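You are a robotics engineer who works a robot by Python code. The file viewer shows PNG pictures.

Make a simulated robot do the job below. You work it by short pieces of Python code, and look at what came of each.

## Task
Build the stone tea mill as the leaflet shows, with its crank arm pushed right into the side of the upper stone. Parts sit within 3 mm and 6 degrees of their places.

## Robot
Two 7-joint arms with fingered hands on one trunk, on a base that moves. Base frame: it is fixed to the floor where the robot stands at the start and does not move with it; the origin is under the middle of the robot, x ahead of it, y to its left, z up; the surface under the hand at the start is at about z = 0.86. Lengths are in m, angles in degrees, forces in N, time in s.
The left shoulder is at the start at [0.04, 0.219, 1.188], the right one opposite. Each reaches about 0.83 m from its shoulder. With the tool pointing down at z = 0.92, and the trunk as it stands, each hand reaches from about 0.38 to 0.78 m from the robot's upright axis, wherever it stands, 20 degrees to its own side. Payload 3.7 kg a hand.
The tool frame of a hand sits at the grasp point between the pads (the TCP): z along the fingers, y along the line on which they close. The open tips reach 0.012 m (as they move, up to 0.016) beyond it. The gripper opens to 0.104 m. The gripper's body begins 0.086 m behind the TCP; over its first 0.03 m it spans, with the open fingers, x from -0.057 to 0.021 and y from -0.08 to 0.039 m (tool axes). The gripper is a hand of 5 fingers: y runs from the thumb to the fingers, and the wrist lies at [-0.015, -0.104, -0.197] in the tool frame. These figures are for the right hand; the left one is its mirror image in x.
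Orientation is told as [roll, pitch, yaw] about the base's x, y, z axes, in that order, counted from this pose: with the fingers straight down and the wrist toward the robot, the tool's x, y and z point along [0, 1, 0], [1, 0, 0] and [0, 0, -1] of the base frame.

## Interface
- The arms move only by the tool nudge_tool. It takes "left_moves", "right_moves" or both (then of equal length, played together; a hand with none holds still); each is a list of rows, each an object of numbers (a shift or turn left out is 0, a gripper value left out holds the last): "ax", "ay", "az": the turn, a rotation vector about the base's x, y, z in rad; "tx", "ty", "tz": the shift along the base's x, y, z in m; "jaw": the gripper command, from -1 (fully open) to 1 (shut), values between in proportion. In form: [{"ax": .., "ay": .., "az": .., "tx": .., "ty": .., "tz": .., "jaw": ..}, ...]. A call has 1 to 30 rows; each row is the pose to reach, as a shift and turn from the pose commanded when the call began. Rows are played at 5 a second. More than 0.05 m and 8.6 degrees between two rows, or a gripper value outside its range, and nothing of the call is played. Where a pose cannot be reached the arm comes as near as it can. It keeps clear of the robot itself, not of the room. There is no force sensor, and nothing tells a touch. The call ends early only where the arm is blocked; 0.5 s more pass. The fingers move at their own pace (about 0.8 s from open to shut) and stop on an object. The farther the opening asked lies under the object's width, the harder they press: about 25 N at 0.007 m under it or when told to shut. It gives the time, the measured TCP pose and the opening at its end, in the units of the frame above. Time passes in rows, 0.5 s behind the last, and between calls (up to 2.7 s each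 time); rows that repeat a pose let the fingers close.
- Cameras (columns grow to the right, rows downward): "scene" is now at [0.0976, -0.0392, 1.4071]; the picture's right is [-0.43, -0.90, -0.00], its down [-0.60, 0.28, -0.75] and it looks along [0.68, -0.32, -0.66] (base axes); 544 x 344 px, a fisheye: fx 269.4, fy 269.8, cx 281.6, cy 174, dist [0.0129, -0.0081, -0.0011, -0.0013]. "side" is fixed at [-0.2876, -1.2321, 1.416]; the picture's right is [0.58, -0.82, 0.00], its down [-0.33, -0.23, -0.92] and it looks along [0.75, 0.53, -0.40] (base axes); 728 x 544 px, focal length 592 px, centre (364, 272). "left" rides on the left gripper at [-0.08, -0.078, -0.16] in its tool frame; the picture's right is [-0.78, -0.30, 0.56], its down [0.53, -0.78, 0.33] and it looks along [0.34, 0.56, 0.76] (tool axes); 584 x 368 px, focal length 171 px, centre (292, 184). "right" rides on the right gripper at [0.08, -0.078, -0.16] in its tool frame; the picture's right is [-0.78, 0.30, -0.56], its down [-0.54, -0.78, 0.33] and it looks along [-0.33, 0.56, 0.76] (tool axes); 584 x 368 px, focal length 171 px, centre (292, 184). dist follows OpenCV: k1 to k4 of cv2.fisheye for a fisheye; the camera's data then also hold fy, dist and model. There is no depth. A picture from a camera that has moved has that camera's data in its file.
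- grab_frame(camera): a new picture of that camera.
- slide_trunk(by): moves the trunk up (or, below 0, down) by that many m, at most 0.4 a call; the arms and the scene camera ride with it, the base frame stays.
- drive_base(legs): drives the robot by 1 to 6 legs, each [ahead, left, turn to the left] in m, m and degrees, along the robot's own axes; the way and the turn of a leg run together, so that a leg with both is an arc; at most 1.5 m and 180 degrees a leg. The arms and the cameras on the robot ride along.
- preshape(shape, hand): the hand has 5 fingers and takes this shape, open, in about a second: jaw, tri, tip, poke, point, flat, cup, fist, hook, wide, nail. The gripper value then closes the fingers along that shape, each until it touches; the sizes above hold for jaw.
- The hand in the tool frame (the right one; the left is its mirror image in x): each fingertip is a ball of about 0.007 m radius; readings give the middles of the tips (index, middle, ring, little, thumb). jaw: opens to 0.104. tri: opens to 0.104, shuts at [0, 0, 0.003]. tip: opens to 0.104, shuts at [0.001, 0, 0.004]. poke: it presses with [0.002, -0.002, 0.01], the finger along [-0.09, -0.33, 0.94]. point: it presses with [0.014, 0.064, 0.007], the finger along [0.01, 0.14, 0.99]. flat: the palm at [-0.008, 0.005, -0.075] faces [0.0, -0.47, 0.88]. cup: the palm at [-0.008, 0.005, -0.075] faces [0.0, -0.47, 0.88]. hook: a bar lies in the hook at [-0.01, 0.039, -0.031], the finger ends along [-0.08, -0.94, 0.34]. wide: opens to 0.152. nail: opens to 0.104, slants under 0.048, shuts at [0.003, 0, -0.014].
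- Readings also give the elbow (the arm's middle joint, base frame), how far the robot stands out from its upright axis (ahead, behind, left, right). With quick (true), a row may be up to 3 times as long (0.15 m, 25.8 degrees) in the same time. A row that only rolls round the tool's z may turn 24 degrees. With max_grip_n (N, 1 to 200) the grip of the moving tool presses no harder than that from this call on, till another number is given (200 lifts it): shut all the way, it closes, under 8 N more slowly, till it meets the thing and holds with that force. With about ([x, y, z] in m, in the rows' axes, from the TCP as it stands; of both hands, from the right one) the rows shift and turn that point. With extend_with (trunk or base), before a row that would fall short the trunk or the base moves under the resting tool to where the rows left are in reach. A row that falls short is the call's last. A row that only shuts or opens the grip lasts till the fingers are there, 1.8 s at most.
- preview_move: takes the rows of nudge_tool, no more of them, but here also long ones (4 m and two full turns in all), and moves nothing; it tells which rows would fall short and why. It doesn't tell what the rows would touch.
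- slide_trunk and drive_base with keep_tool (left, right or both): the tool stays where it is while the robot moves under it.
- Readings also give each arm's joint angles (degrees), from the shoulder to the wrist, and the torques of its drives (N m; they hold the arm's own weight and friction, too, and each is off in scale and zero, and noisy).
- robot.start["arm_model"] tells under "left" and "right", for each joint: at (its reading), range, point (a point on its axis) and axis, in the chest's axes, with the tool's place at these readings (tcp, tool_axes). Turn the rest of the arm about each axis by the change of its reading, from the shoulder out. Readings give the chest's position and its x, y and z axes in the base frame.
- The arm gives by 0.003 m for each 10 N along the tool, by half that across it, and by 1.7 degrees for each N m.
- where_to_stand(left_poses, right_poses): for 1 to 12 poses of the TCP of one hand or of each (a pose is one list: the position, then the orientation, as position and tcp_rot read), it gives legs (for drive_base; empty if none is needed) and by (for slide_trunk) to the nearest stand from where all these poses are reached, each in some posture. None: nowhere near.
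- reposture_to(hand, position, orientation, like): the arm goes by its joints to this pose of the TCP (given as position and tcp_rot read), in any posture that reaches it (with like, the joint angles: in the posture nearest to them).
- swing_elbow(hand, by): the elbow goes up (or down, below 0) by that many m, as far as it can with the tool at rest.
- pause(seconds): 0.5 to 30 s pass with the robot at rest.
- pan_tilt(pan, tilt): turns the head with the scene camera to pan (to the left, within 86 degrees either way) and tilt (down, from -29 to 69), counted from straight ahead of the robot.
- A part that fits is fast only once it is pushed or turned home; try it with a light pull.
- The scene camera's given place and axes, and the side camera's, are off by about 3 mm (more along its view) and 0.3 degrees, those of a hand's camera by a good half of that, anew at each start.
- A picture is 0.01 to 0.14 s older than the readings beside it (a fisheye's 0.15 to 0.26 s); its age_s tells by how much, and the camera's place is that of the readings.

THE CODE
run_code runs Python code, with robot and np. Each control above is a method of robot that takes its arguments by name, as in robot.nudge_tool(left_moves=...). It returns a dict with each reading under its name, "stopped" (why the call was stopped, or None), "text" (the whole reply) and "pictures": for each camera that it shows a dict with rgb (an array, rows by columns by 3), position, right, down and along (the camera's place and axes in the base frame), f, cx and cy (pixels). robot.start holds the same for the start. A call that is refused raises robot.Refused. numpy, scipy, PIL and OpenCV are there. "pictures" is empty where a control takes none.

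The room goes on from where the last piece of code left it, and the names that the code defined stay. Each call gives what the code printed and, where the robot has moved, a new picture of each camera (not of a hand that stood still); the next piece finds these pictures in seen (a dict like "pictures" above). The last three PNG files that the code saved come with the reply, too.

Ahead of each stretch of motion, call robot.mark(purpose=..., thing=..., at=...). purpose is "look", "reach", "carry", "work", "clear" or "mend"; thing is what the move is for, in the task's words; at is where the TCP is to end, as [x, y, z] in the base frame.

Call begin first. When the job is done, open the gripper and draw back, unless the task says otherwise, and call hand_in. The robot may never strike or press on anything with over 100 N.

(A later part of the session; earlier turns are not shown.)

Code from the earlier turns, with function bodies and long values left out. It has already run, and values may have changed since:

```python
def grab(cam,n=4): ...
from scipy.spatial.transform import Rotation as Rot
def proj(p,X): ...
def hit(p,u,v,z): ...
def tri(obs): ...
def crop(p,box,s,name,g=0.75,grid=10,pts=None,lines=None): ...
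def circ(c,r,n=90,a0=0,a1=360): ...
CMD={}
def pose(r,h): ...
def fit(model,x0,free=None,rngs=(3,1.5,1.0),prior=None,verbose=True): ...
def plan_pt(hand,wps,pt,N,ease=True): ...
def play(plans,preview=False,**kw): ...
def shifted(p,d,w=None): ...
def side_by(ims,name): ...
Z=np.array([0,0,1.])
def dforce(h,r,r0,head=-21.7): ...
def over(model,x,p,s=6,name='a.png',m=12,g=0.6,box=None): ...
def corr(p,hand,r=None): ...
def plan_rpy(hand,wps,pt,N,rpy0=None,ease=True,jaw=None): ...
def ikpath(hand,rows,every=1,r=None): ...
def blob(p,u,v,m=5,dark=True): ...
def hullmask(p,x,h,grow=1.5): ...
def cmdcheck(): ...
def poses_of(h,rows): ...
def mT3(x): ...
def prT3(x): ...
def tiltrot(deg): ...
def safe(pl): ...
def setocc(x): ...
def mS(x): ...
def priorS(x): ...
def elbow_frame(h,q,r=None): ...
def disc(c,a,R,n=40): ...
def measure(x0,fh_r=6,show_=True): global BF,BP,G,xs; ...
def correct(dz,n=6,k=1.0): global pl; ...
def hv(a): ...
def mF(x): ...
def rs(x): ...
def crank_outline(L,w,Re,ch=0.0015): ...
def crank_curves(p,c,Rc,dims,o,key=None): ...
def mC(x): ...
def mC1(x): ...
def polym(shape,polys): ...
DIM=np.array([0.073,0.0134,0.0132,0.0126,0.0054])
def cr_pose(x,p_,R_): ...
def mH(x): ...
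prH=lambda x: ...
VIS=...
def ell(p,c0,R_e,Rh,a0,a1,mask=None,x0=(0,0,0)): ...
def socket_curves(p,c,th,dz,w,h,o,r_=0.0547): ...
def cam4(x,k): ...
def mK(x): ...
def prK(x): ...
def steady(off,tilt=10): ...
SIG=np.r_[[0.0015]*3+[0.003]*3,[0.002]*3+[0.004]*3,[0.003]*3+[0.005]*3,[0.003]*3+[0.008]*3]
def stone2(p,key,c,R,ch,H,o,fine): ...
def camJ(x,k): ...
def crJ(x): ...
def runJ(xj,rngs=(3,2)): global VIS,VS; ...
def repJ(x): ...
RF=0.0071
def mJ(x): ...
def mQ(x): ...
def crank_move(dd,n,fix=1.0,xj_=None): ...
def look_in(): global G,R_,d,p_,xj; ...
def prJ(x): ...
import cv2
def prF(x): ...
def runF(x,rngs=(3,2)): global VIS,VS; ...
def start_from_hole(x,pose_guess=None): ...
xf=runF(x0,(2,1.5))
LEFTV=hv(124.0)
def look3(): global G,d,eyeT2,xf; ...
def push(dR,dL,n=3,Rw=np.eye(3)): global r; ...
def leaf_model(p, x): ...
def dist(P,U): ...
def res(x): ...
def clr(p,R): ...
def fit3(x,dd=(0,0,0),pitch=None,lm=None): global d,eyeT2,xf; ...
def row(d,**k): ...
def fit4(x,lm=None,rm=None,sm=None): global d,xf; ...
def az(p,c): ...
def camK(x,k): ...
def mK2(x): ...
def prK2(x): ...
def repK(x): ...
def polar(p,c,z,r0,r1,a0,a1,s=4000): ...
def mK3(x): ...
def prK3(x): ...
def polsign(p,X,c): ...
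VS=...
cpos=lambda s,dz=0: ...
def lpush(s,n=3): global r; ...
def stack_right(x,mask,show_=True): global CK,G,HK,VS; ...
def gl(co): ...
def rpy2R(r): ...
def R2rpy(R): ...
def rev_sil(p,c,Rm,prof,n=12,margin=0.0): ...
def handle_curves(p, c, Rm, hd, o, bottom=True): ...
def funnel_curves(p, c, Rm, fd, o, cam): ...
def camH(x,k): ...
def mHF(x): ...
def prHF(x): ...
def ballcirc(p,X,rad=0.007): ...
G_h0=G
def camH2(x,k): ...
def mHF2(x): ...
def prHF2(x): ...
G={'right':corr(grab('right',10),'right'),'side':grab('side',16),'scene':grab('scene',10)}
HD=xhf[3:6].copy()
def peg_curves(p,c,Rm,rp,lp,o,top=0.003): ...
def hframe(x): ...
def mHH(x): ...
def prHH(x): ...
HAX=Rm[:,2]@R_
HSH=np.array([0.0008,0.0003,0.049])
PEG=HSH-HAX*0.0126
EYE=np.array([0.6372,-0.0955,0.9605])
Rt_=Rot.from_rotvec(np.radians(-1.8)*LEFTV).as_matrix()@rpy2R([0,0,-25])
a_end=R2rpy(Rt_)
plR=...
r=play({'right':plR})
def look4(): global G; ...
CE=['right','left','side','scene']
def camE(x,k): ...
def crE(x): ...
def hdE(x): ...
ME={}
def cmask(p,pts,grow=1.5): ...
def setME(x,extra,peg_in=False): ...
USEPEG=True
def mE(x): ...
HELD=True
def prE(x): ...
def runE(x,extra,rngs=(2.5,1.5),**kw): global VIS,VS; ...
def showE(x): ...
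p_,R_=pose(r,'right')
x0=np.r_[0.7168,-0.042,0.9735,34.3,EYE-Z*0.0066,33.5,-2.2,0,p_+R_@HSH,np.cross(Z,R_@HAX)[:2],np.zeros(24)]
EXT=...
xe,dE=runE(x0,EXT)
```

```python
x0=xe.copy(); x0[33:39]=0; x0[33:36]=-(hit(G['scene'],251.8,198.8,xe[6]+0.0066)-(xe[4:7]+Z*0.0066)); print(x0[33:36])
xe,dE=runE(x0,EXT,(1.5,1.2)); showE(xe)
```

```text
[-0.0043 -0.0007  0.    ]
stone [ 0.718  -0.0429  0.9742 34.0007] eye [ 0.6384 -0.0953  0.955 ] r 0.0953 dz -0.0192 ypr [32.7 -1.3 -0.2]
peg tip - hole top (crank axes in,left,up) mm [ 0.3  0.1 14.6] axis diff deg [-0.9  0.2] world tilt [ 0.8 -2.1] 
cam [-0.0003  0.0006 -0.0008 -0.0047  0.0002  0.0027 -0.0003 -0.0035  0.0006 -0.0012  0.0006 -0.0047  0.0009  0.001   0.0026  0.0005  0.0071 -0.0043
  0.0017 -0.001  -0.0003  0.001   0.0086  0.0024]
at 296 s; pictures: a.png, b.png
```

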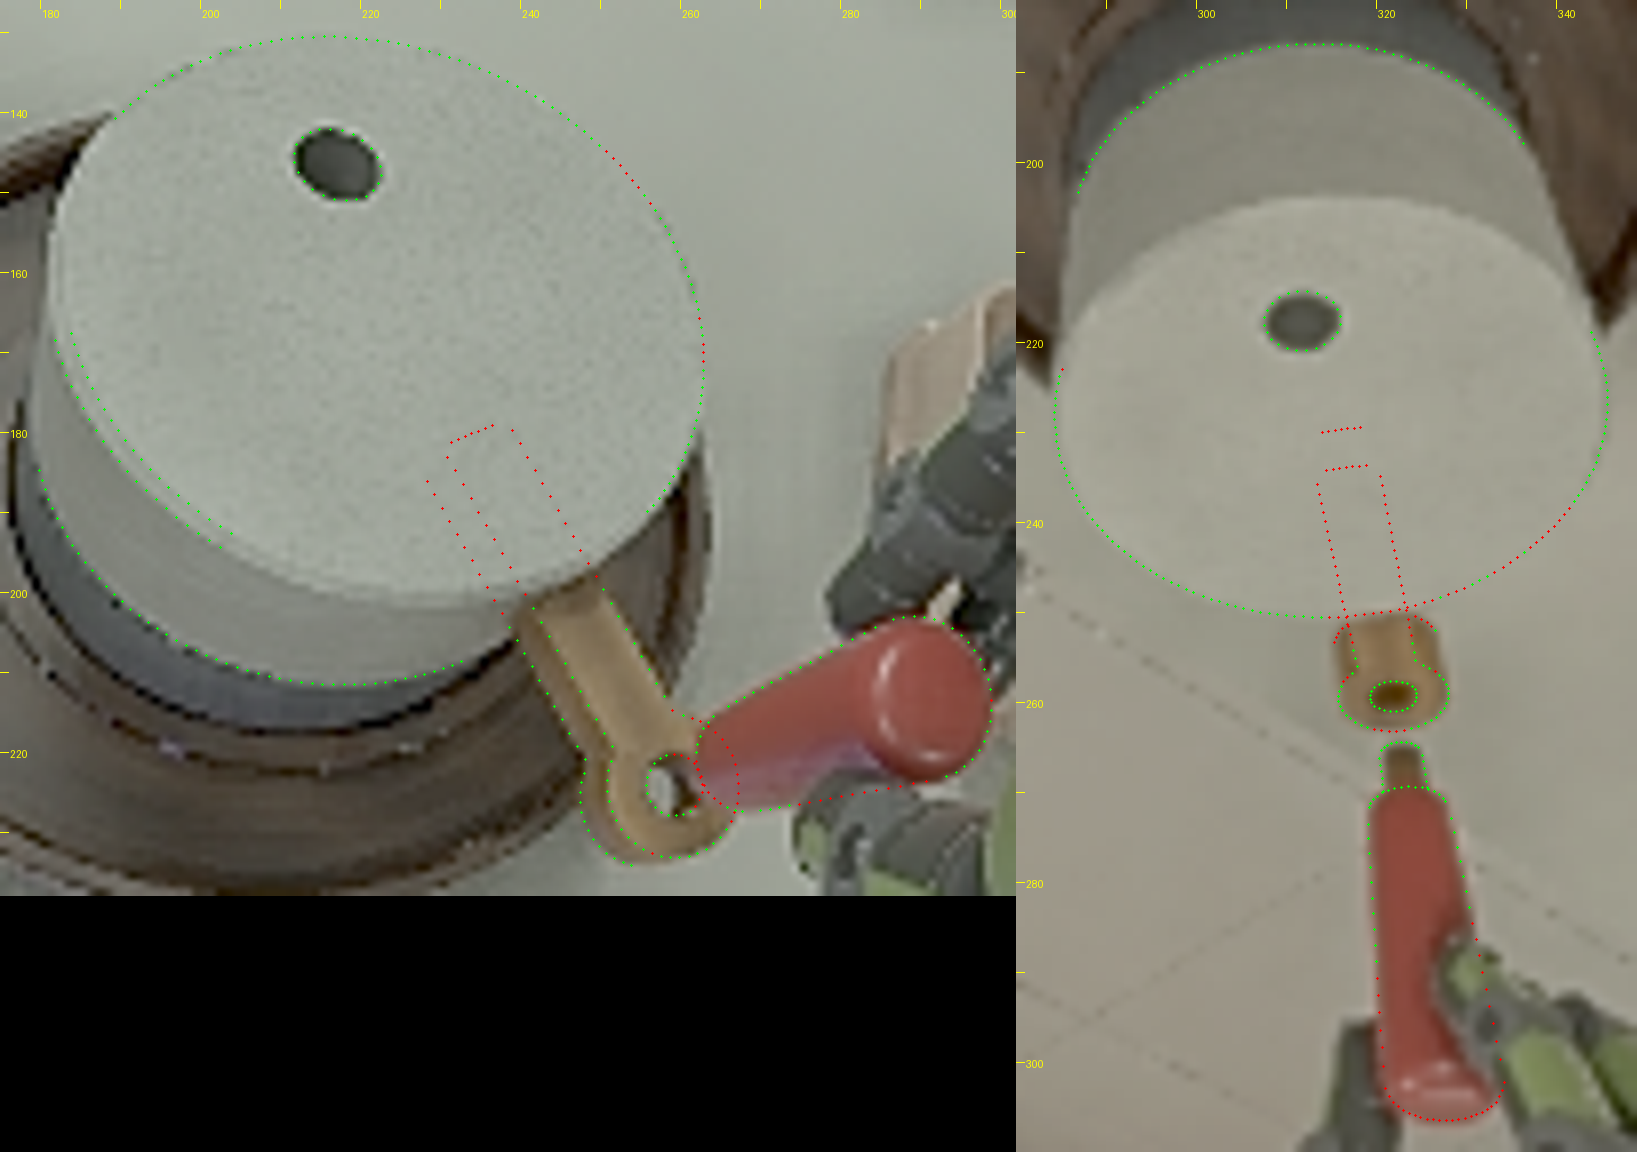

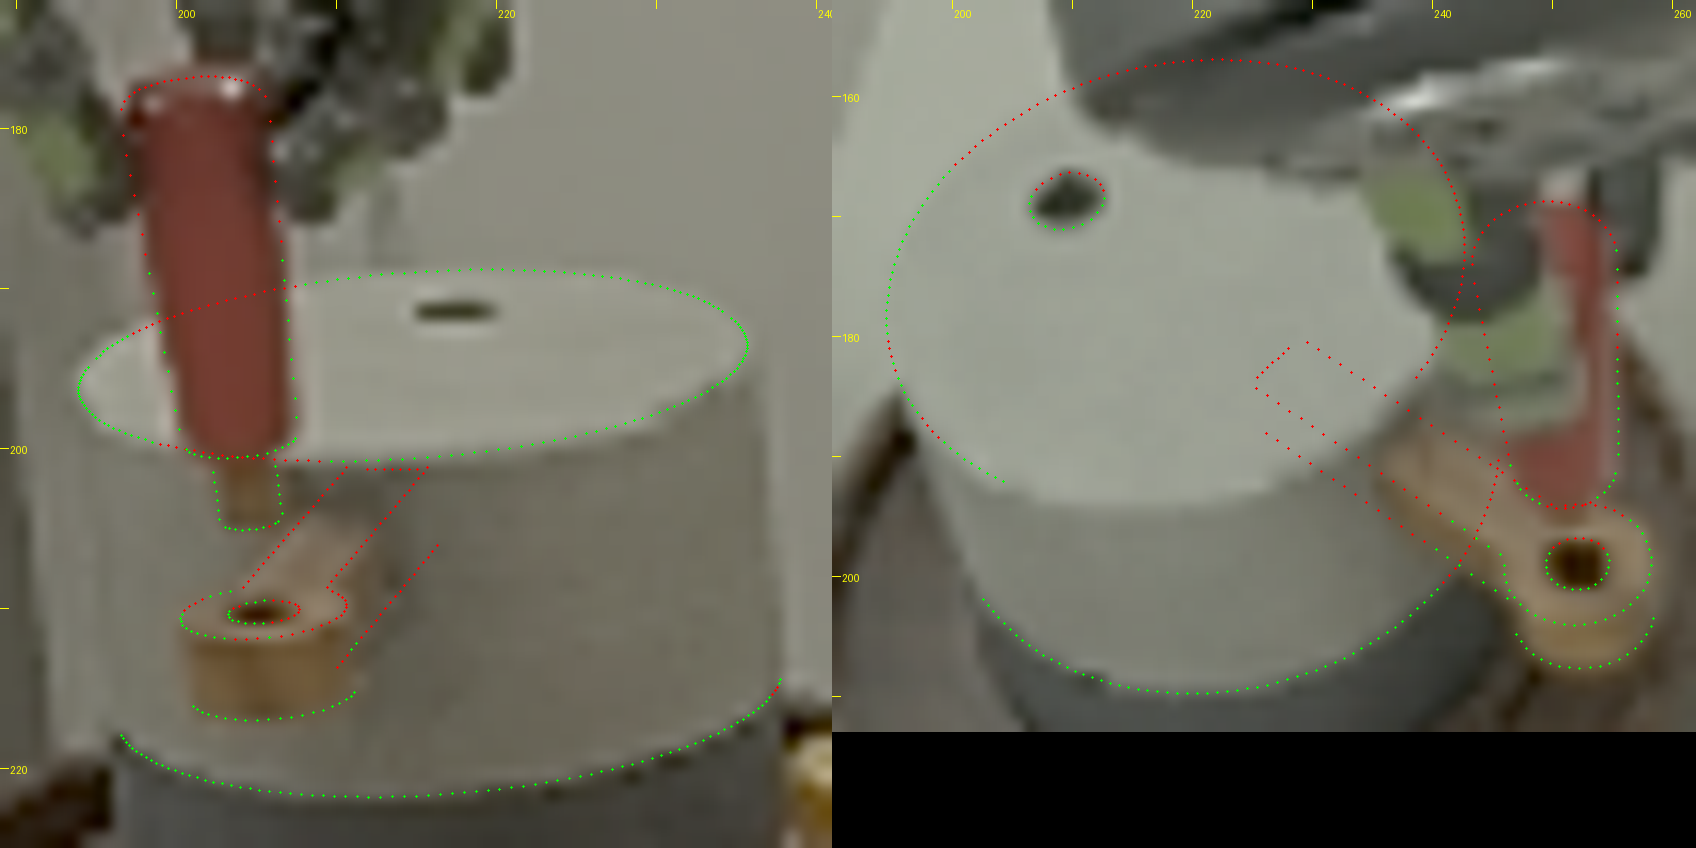

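```python
r_hov=r; xe0=xe.copy(); ce,Re=crE(xe)
pc,Rc_=CMD['right']; tp=pc+Rc_@PEG
Rw=Rot.from_rotvec(np.radians(0.5)*LEFTV).as_matrix()
D=Re@np.array([-0.0002,-0.0001,-0.0178])
pl=plan_pt('right',[(tp+D,Rw@Rc_,1)],PEG,5)
if safe({'right':pl}): r=play({'right':pl})
print(r['right_fingertips'],dforce('right',r,r_hov))
look4(); p_,R_=pose(r,'right')
x0=xe.copy(); x0[10:13]+=D; x0[13:15]+=np.radians(0.5)*LEFTV[:2]
fh0=x0[:3]+0.0278*hv(x0[3]); uv=blob(G['right'],*proj(G['right'],fh0),12); x0[15:21]=0; x0[15:18]=-(hit(G['right'],*uv,x0[2])-fh0)
EXT2={'right':EXT['right'],'left':[[(324,276),(335,276),(345,320),(310,320),(310,285),(324,285)]],'side':[[(185,160),(225,160),(225,194),(185,194)]],'scene':[[(200,130),(280,130),(280,182),(252.5,182),(252.5,196),(238,196),(234,180),(200,178)]]}
USEPEG=False
xe,dE=runE(x0,EXT2,(1.5,1.2)); im_=[over(mE,xe,G['right'],7,None,m=4),over(mE,xe,G['left'],8,None,m=4)]; side_by(im_,'c.png')
```

```text
right max step 0.005 0.1
every row is in reach | mismatch 0.0013
right err [0.7 0.4 1.1] [-0.43  0.06 -0.2 ]
t 297.0 stopped None base [0.2177, -0.0016, -20.8] chest [0.2219, 0.0002, 1.1972]
right [0.6364, -0.0966, 1.0174] [0.7, -0.8, -25.2] gap 0.0164 q [106.8, 6.4, -102.1, 110.2, 65.8, -86.4, 111.1] el [0.4558, -0.3464, 1.2852] tq [13.23, 3.36, 5.76, -1.37, -0.84, -0.21, 0.14]
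[[0.0097, 0.0138, 0.0025], [-0.0086, 0.0119, 0.0038], [-0.0255, -0.0035, -0.064], [-0.0373, -0.0052, -0.0714], [-0.0002, -0.0164, 0.0027]] (array([ 0.2,  0.2, -0.4]), array([ 0.17, -0.62, -0.06, -0.22,  0.02, -0.01,  0.03]))
stone [ 0.7178 -0.042   0.9727 34.2818] eye [ 0.6381 -0.0951  0.9533] r 0.0957 dz -0.0194 ypr [33.  -1.7  0.2]
peg tip - hole top (crank axes in,left,up) mm [-0.7  0.1 -4.4] axis diff deg [-0.  0.] world tilt [ 1.1 -1.3] 
cam [-0.0006  0.0002 -0.0001 -0.0032 -0.0016  0.0027 -0.0002 -0.0022 -0.0005 -0.0009  0.0023 -0.0015  0.0022  0.0002  0.0005  0.0013  0.0074 -0.003
  0.0043  0.0007  0.002   0.0019  0.0158 -0.0016]
at 297 s; pictures: scene, right, side, a.png, b.png, c.png
```

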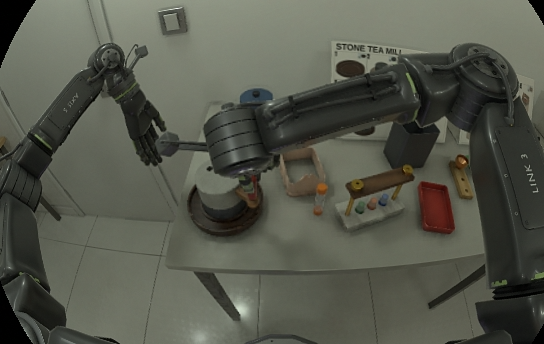

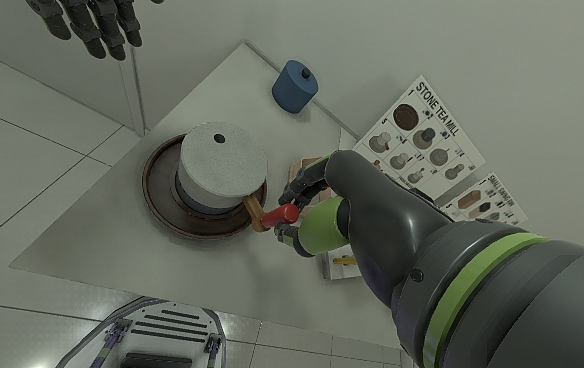

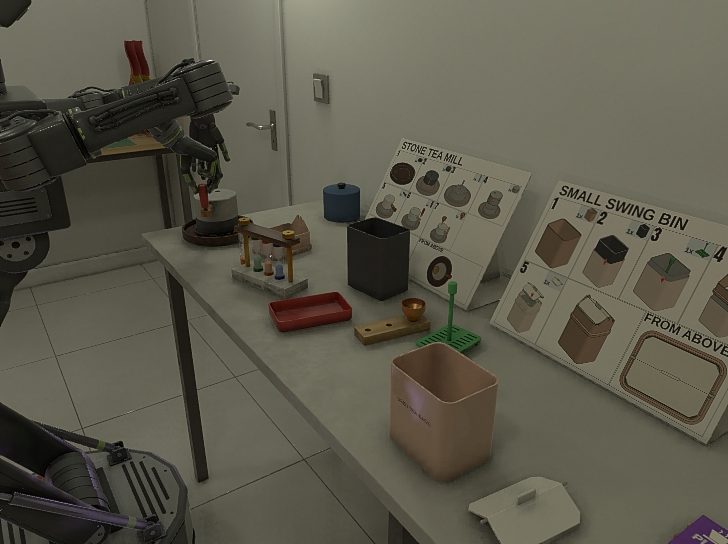

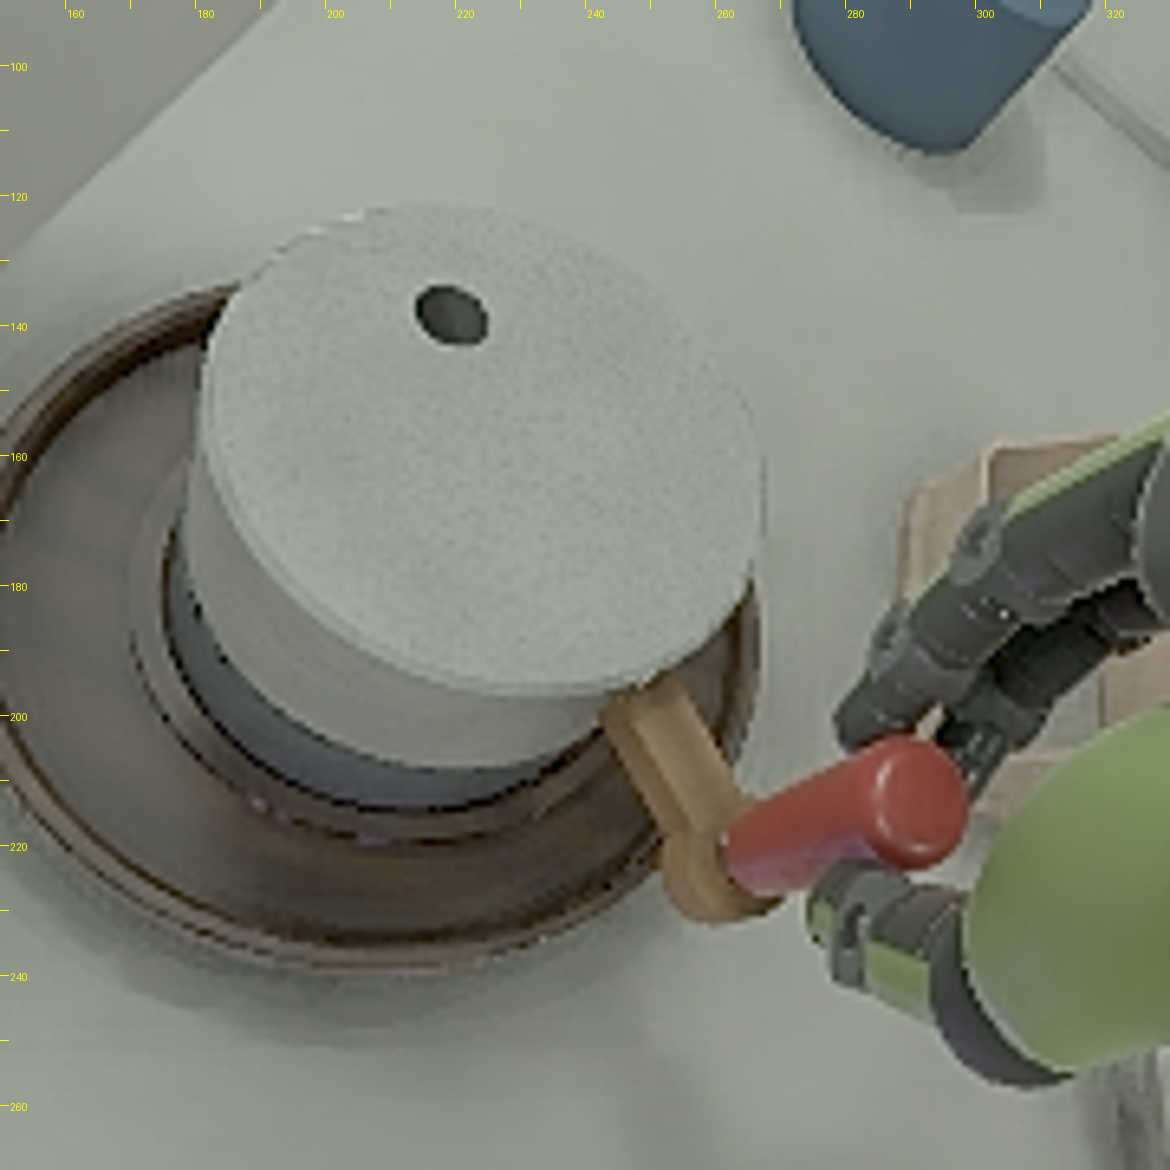

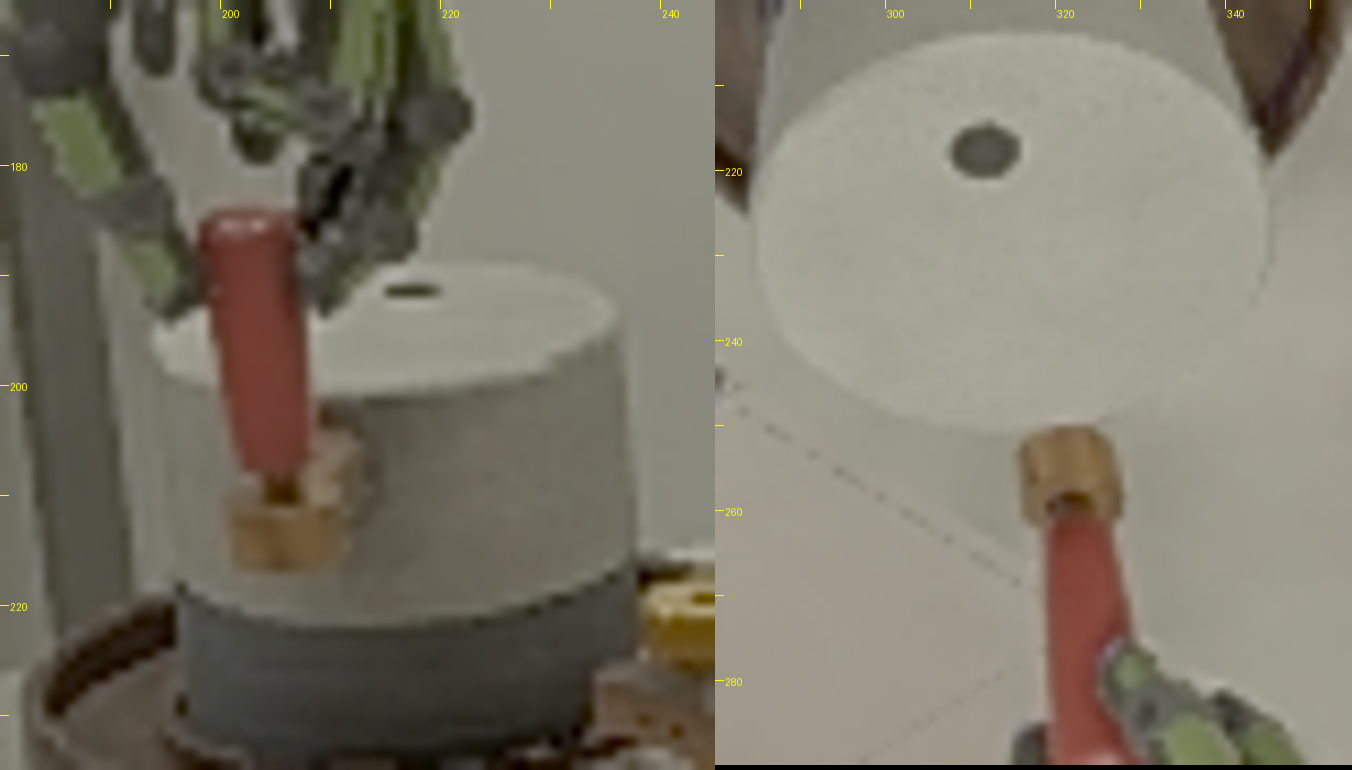

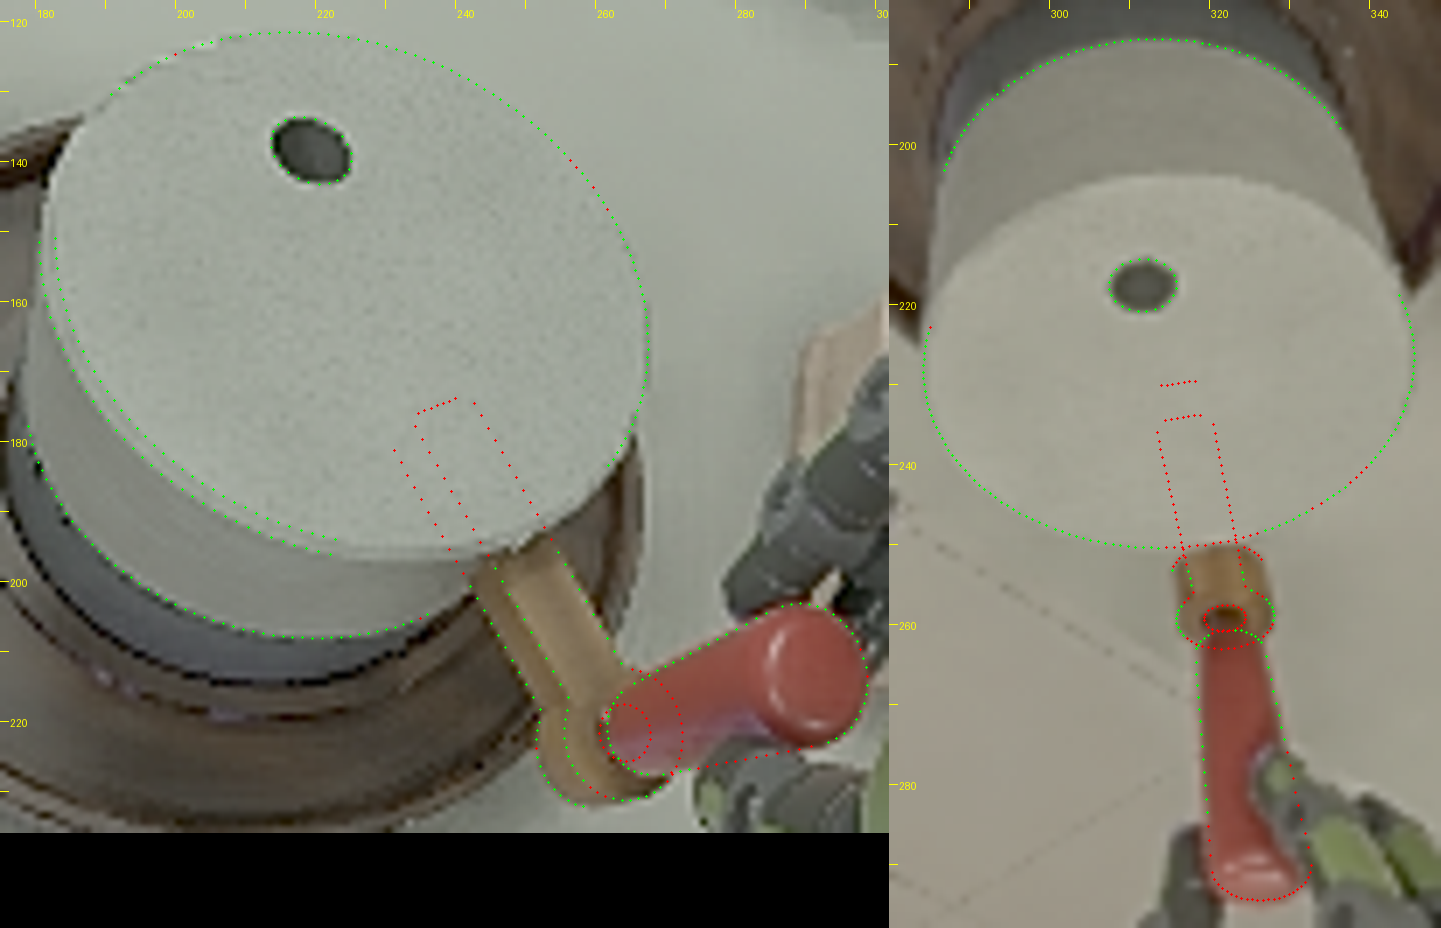

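```python
ce,Re=crE(xe); pc,Rc_=CMD['right']; tp=pc+Rc_@PEG
D=Re@np.array([0.0013,0.0,-0.0098])
robot.mark(purpose='work',thing='seat the red handle in the crank eye',at=[float(v) for v in pc+D])
pl=plan_pt('right',[(tp+D,None,1)],PEG,4)
if safe({'right':pl}): r=play({'right':pl})
print(r['right_fingertips'],dforce('right',r,r_hov))
look4(); p_,R_=pose(r,'right')
x0=xe.copy(); x0[10:13]+=D*0.87
fh0=x0[:3]+0.0278*hv(x0[3]); uv=blob(G['right'],*proj(G['right'],fh0),12); x0[15:21]=0; x0[15:18]=-(hit(G['right'],*uv,x0[2])-fh0)
EXT3={'right':EXT['right'],'left':[[(323,272),(335,272),(345,320),(310,320),(310,281),(323,281)]],'side':[[(185,160),(225,160),(225,198),(185,198)]],'scene':[[(200,130),(280,130),(280,186),(252.5,186),(252.5,200),(238,200),(234,184),(200,182)]]}
xe,dE=runE(x0,EXT3,(1.5,1.2),peg_in=True); im_=[over(mE,xe,G['right'],7,None,m=4),over(mE,xe,G['left'],8,None,m=4)]; side_by(im_,'c.png')
```

```text
right max step 0.002 0.0
every row is in reach | mismatch 0.002
right err [ 0.  -0.9  3.1] [-0.43  0.06 -0.2 ]
t 298.1 stopped None base [0.2177, -0.0016, -20.8] chest [0.2217, 0.0001, 1.1973]
right [0.637, -0.097, 1.0096] [0.7, -0.8, -25.2] gap 0.0164 q [105.7, 6.0, -102.9, 109.8, 64.5, -86.0, 111.5] el [0.4581, -0.3437, 1.2796] tq [12.67, 2.81, 5.43, -1.16, -0.53, -0.02, 0.11]
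[[0.0097, 0.0138, 0.0025], [-0.0086, 0.0119, 0.0038], [-0.0255, -0.0035, -0.064], [-0.0373, -0.0052, -0.0714], [-0.0002, -0.0164, 0.0027]] (array([ 0.3, -0.1,  1.1]), array([ 0.3 , -0.83, -0.07, -0.33,  0.05, -0.01,  0.03]))
stone [ 0.7179 -0.0432  0.9735 34.1838] eye [ 0.6388 -0.0966  0.9539] r 0.0954 dz -0.0196 ypr [33.5 -1.8  0.3]
peg tip - hole top (crank axes in,left,up) mm [  0.3   0.3 -12.2] axis diff deg [0.7 0.3] world tilt [ 0.7 -1. ] 
cam [-0.0008  0.0003 -0.0001 -0.001  -0.0011  0.0031  0.0001 -0.0034  0.0002 -0.0018  0.0016 -0.0033  0.0009 -0.0001  0.0007  0.0012  0.0066 -0.0037
  0.0024  0.0008 -0.0008  0.0009  0.0097 -0.0023]
at 298 s; pictures: scene, right, side, a.png, b.png, c.png
```

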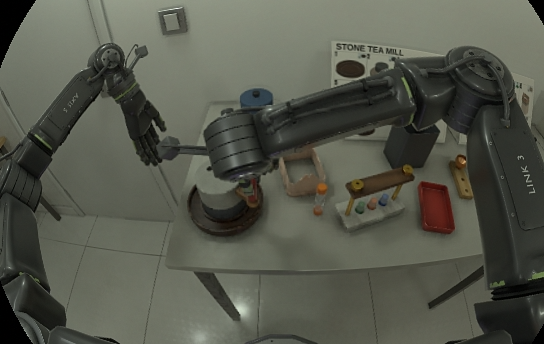

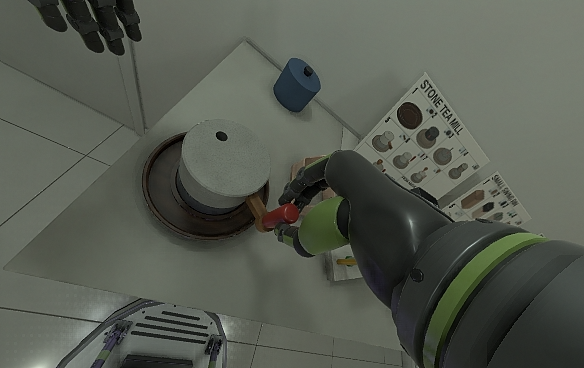

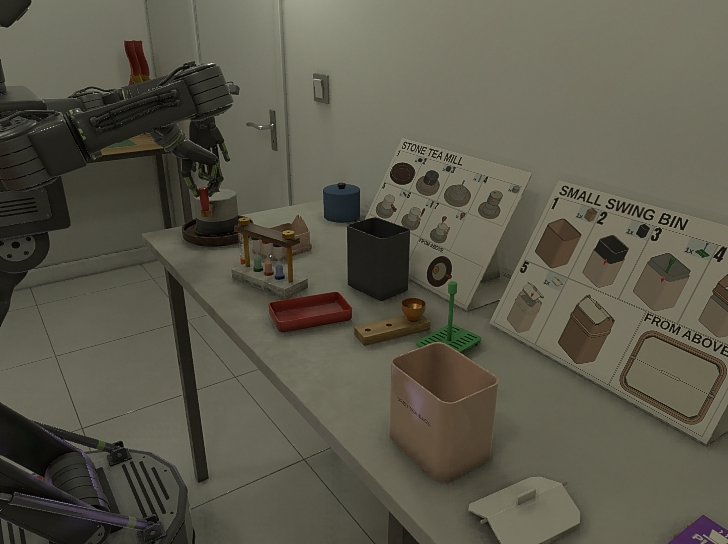

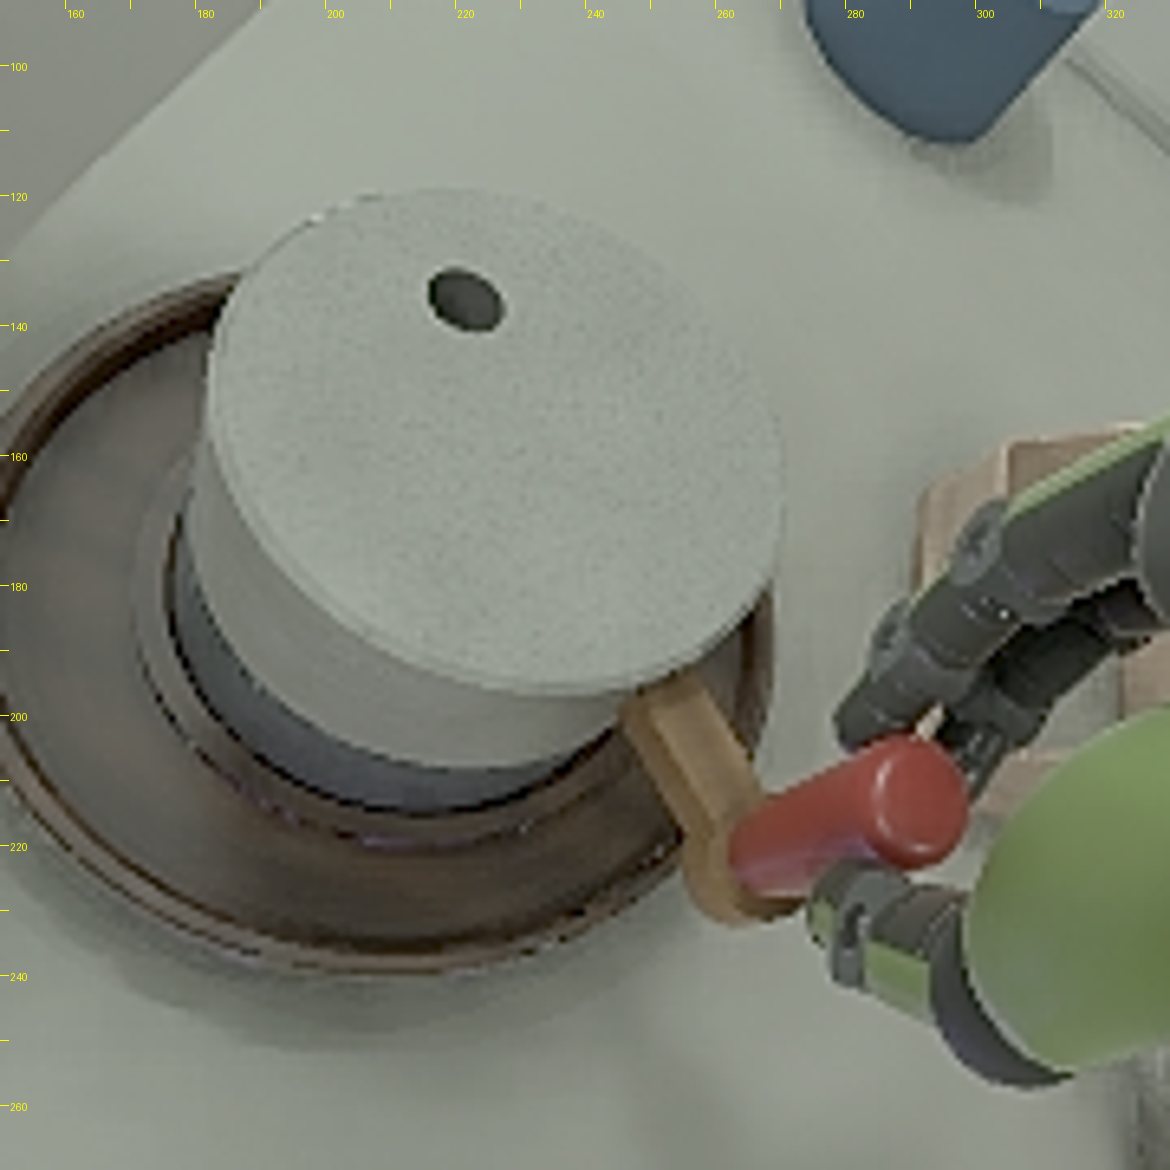

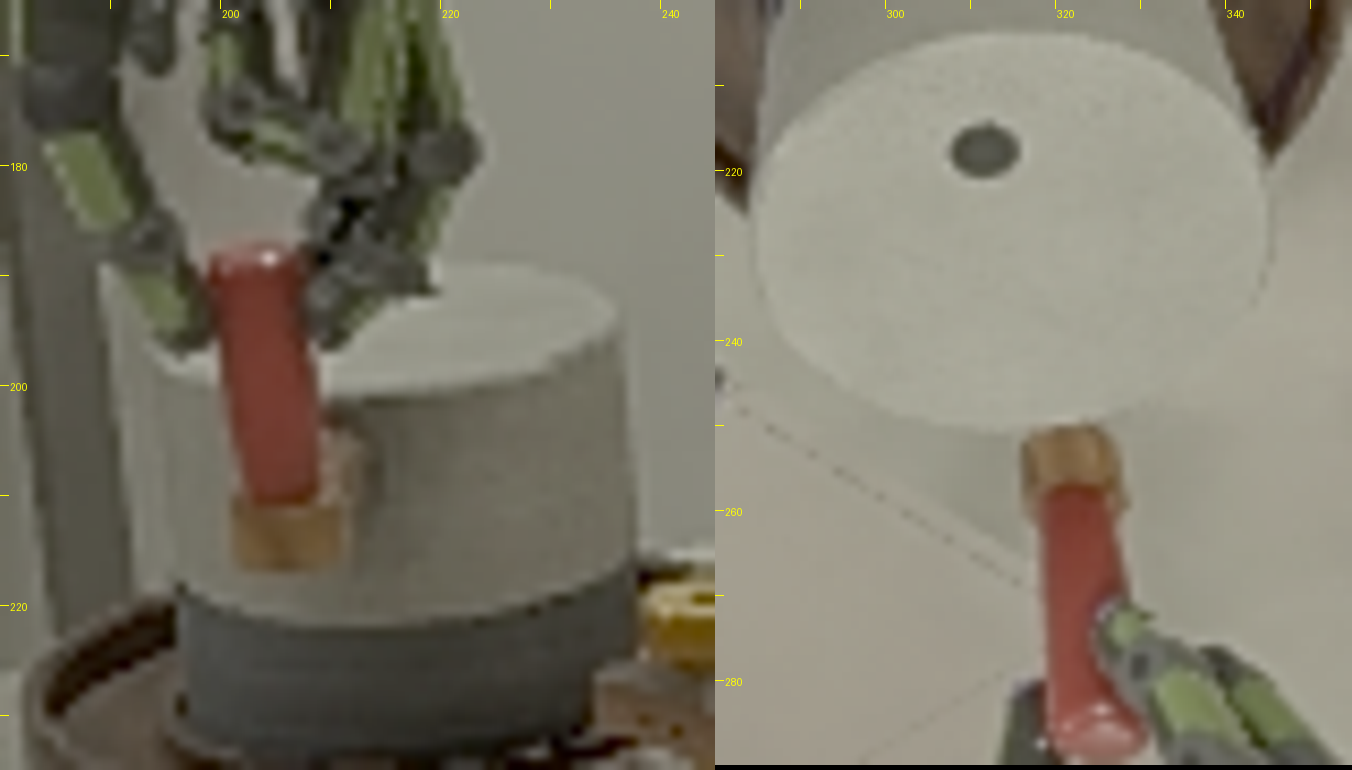

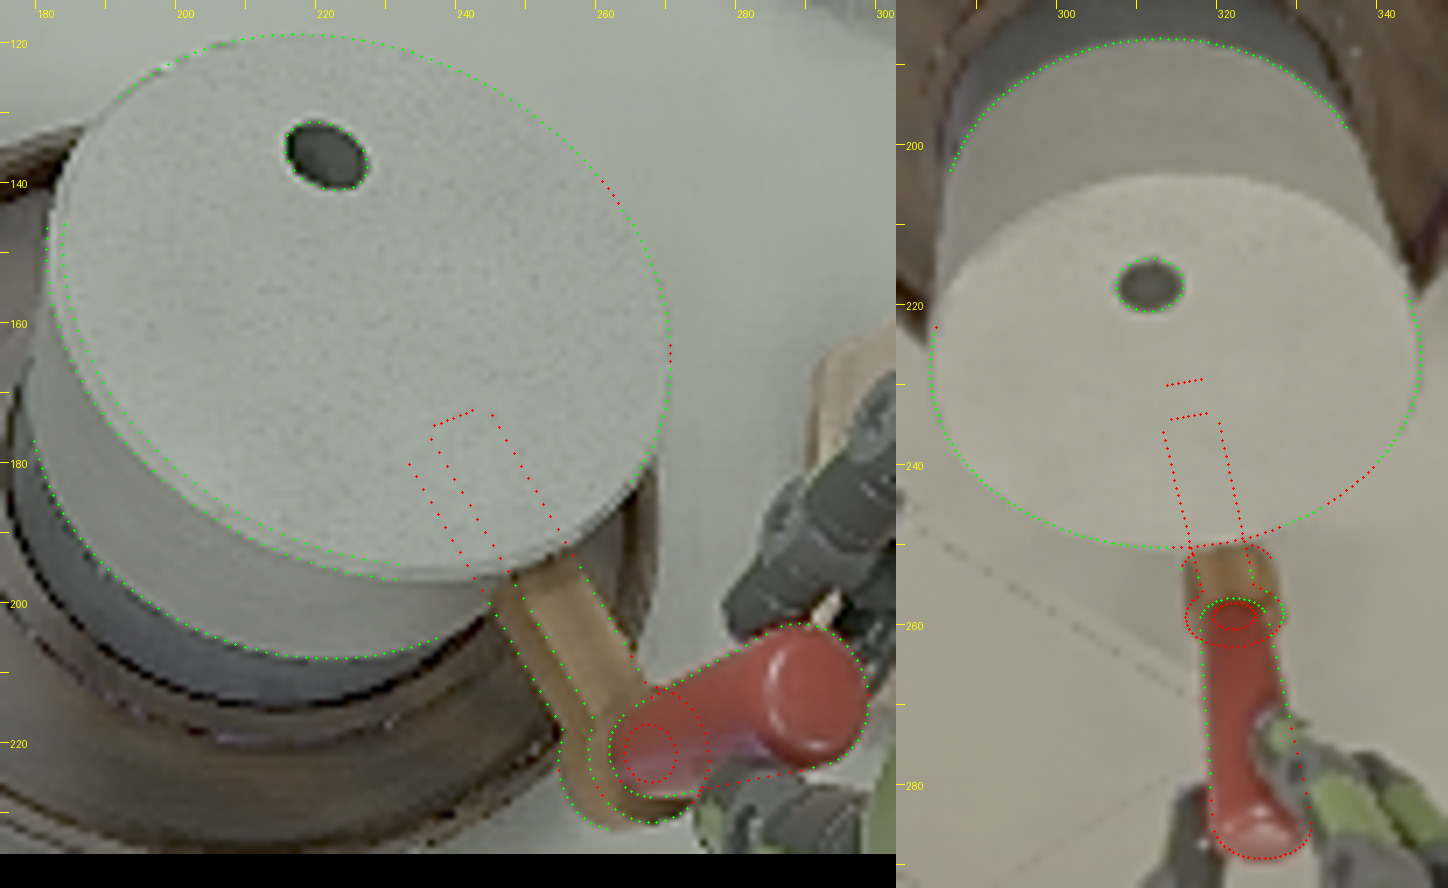

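```python
ROD=tri([(G_h0['right'],305.3,130.5),(G_h0['side'],452.8,283.3)]); print('rod top',ROD)
FUN=np.array([0.581,-0.7318,0.907])
pc,Rc_=CMD['right']
plR=plan_rpy('right',[(pc+Z*0.03,None,0.055),([0.642,-0.15,1.065],[0.5,-0.5,-30],0.07),([0.655,-0.31,1.075],[0,0,-43],0.16),([0.595,-0.53,1.065],[0,0,-57],0.225),([FUN[0],FUN[1]+0.012,0.995],[0,0,-65],0.21),([FUN[0],FUN[1],0.945],[0,0,-65],0.065),(FUN,[0,0,-65],0.07)],np.zeros(3),27)
rows_=[{'jaw':0.3}]+[dict(q,jaw=float(np.interp(i,[4,16],[0.3,-0.2]))) for i,q in enumerate(plR[0])]
plR=(rows_,plR[1]); ikpath('right',rows_[1:],2); print(safe({'right':plR}))
print([np.round([q['tx'],q['ty'],q['tz']],3).tolist() for q in rows_[1:6]])
```

```text
rod top (array([ 0.5591, -0.8187,  0.9863]), array([ 0.03, -0.55, -0.61,  0.43]))
right N 27 max step 0.038 3.0
0 [ 0.637 -0.096  1.016] [  1.  -1. -25.] [ 106.    7. -102.  109.   65.  -86.  110.] 0.0 el [ 0.457 -0.343  1.282] cam [0.597 0.007 1.176]
2 [ 0.638 -0.105  1.048] [  1.  -1. -26.] [108.   9. -99. 109.  69. -88. 107.] 0.0 el [ 0.449 -0.351  1.296] cam [ 0.6   -0.001  1.208]
4 [ 0.644 -0.168  1.067] [  0.  -0. -32.] [110.  17. -99. 110.  71. -89. 104.] 0.0 el [ 0.423 -0.391  1.302] cam [ 0.617 -0.059  1.227]
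6 [ 0.651 -0.235  1.073] [  0.  -0. -37.] [ 111.   25. -101.  109.   71.  -88.  100.] 0.0 el [ 0.394 -0.426  1.301] cam [ 0.636 -0.124  1.233]
8 [ 0.655 -0.305  1.075] [  0.  -0. -43.] [ 111.   33. -103.  106.   70.  -87.   95.] 0.0 el [ 0.364 -0.455  1.296] cam [ 0.652 -0.193  1.235]
10 [ 0.645 -0.372  1.074] [  0.   0. -47.] [ 112.   41. -104.  105.   69.  -86.   91.] 0.0 el [ 0.33  -0.482  1.287] cam [ 0.651 -0.26   1.234]
12 [ 0.621 -0.438  1.071] [  0.   0. -52.] [ 112.   50. -106.  105.   67.  -84.   87.] 0.0 el [ 0.287 -0.505  1.277] cam [ 0.636 -0.328  1.231]
14 [ 0.6   -0.504  1.067] [  0.   0. -56.] [ 112.   57. -107.  102.   66.  -82.   81.] 0.0 el [ 0.25  -0.52   1.265] cam [ 0.622 -0.394  1.227]
16 [ 0.591 -0.571  1.059] [  0.   0. -59.] [ 111.   61. -109.   94.   65.  -78.   74.] 0.0 el [ 0.233 -0.525  1.256] cam [ 0.619 -0.463  1.219]
18 [ 0.585 -0.645  1.04 ] [  0.   0. -62.] [ 108.   62. -109.   82.   66.  -71.   66.] 0.0 el [ 0.232 -0.527  1.245] cam [ 0.62  -0.538  1.2  ]
20 [ 0.582 -0.703  1.012] [  0.   0. -65.] [ 103.   60. -109.   68.   68.  -63.   60.] 0.0 el [ 0.244 -0.526  1.232] cam [ 0.62  -0.599  1.172]
22 [ 0.581 -0.728  0.971] [  0.   0. -65.] [  97.   58. -109.   61.   69.  -57.   57.] 0.0 el [ 0.257 -0.525  1.215] cam [ 0.621 -0.623  1.131]
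24 [ 0.581 -0.732  0.924] [  0.   0. -65.] [  91.   56. -109.   58.   68.  -51.   59.] 0.0 el [ 0.266 -0.523  1.196] cam [ 0.621 -0.627  1.084]
26 [ 0.581 -0.732  0.907] [  0.   0. -65.] [  88.   56. -109.   56.   68.  -49.   60.] 0.0 el [ 0.27  -0.522  1.187] cam [ 0.621 -0.627  1.067]
every row is in reach | mismatch 0.002
True
[[0.0, 0.0, 0.009], [0.0, 0.0, 0.025], [0.001, -0.009, 0.041], [0.004, -0.041, 0.056], [0.007, -0.072, 0.061]]
at 298 s; pictures: scene, side
```

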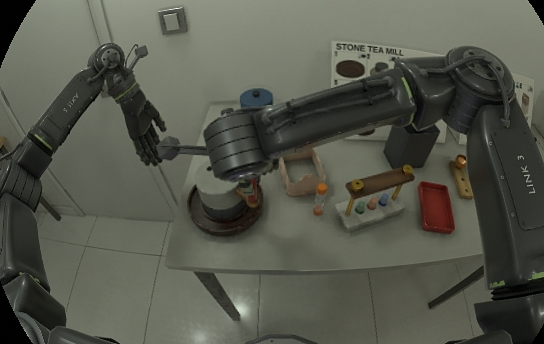

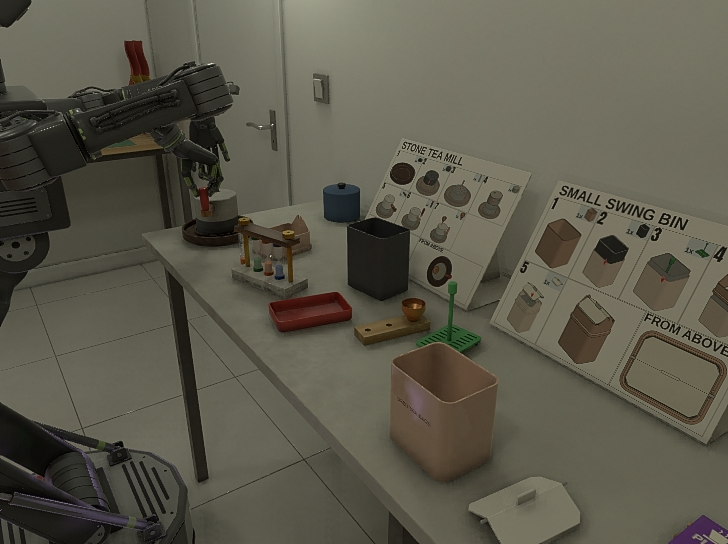

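```python
robot.mark(purpose='reach',thing='copper funnel',at=[float(v) for v in FUN])
r=play({'right':plR}); print(r['right_fingertips'])
G={'right':corr(grab('right',10),'right'),'side':grab('side',12),'left':grab('left',12),'scene':grab('scene',10)}
crop(G['right'],(220,140,360,280),8,'a.png',g=0.7); crop(G['side'],(365,255,470,345),10,'b.png',g=0.6)
side_by([crop(G['side'],(180,175,245,250),9,None,g=0.6),crop(G['left'],(265,150,365,295),4.7,None,g=0.6),crop(G['scene'],(180,150,275,240),7.5,None,g=0.6)],'c.png')
```

```text
right err [0.7 1.3 0.7] [-0.08  0.18 -0.  ]
t 305.7 stopped None base [0.2177, -0.0016, -20.8] chest [0.2203, -0.0025, 1.1959]
right [0.5817, -0.7305, 0.9077] [-0.2, 0.0, -65.0] gap 0.0602 q [91.1, 56.3, -112.3, 58.8, 68.0, -49.3, 61.8] el [0.2644, -0.5256, 1.194] tq [14.4, 2.23, 4.86, -1.35, -0.62, 0.37, 0.15]
[[0.0087, 0.0389, 0.0039], [-0.0089, 0.0379, 0.0034], [-0.025, -0.0066, -0.0543], [-0.0361, -0.008, -0.0628], [0.0002, -0.0392, 0.0032]]
at 306 s; pictures: scene, right, side, a.png, b.png, c.png
```

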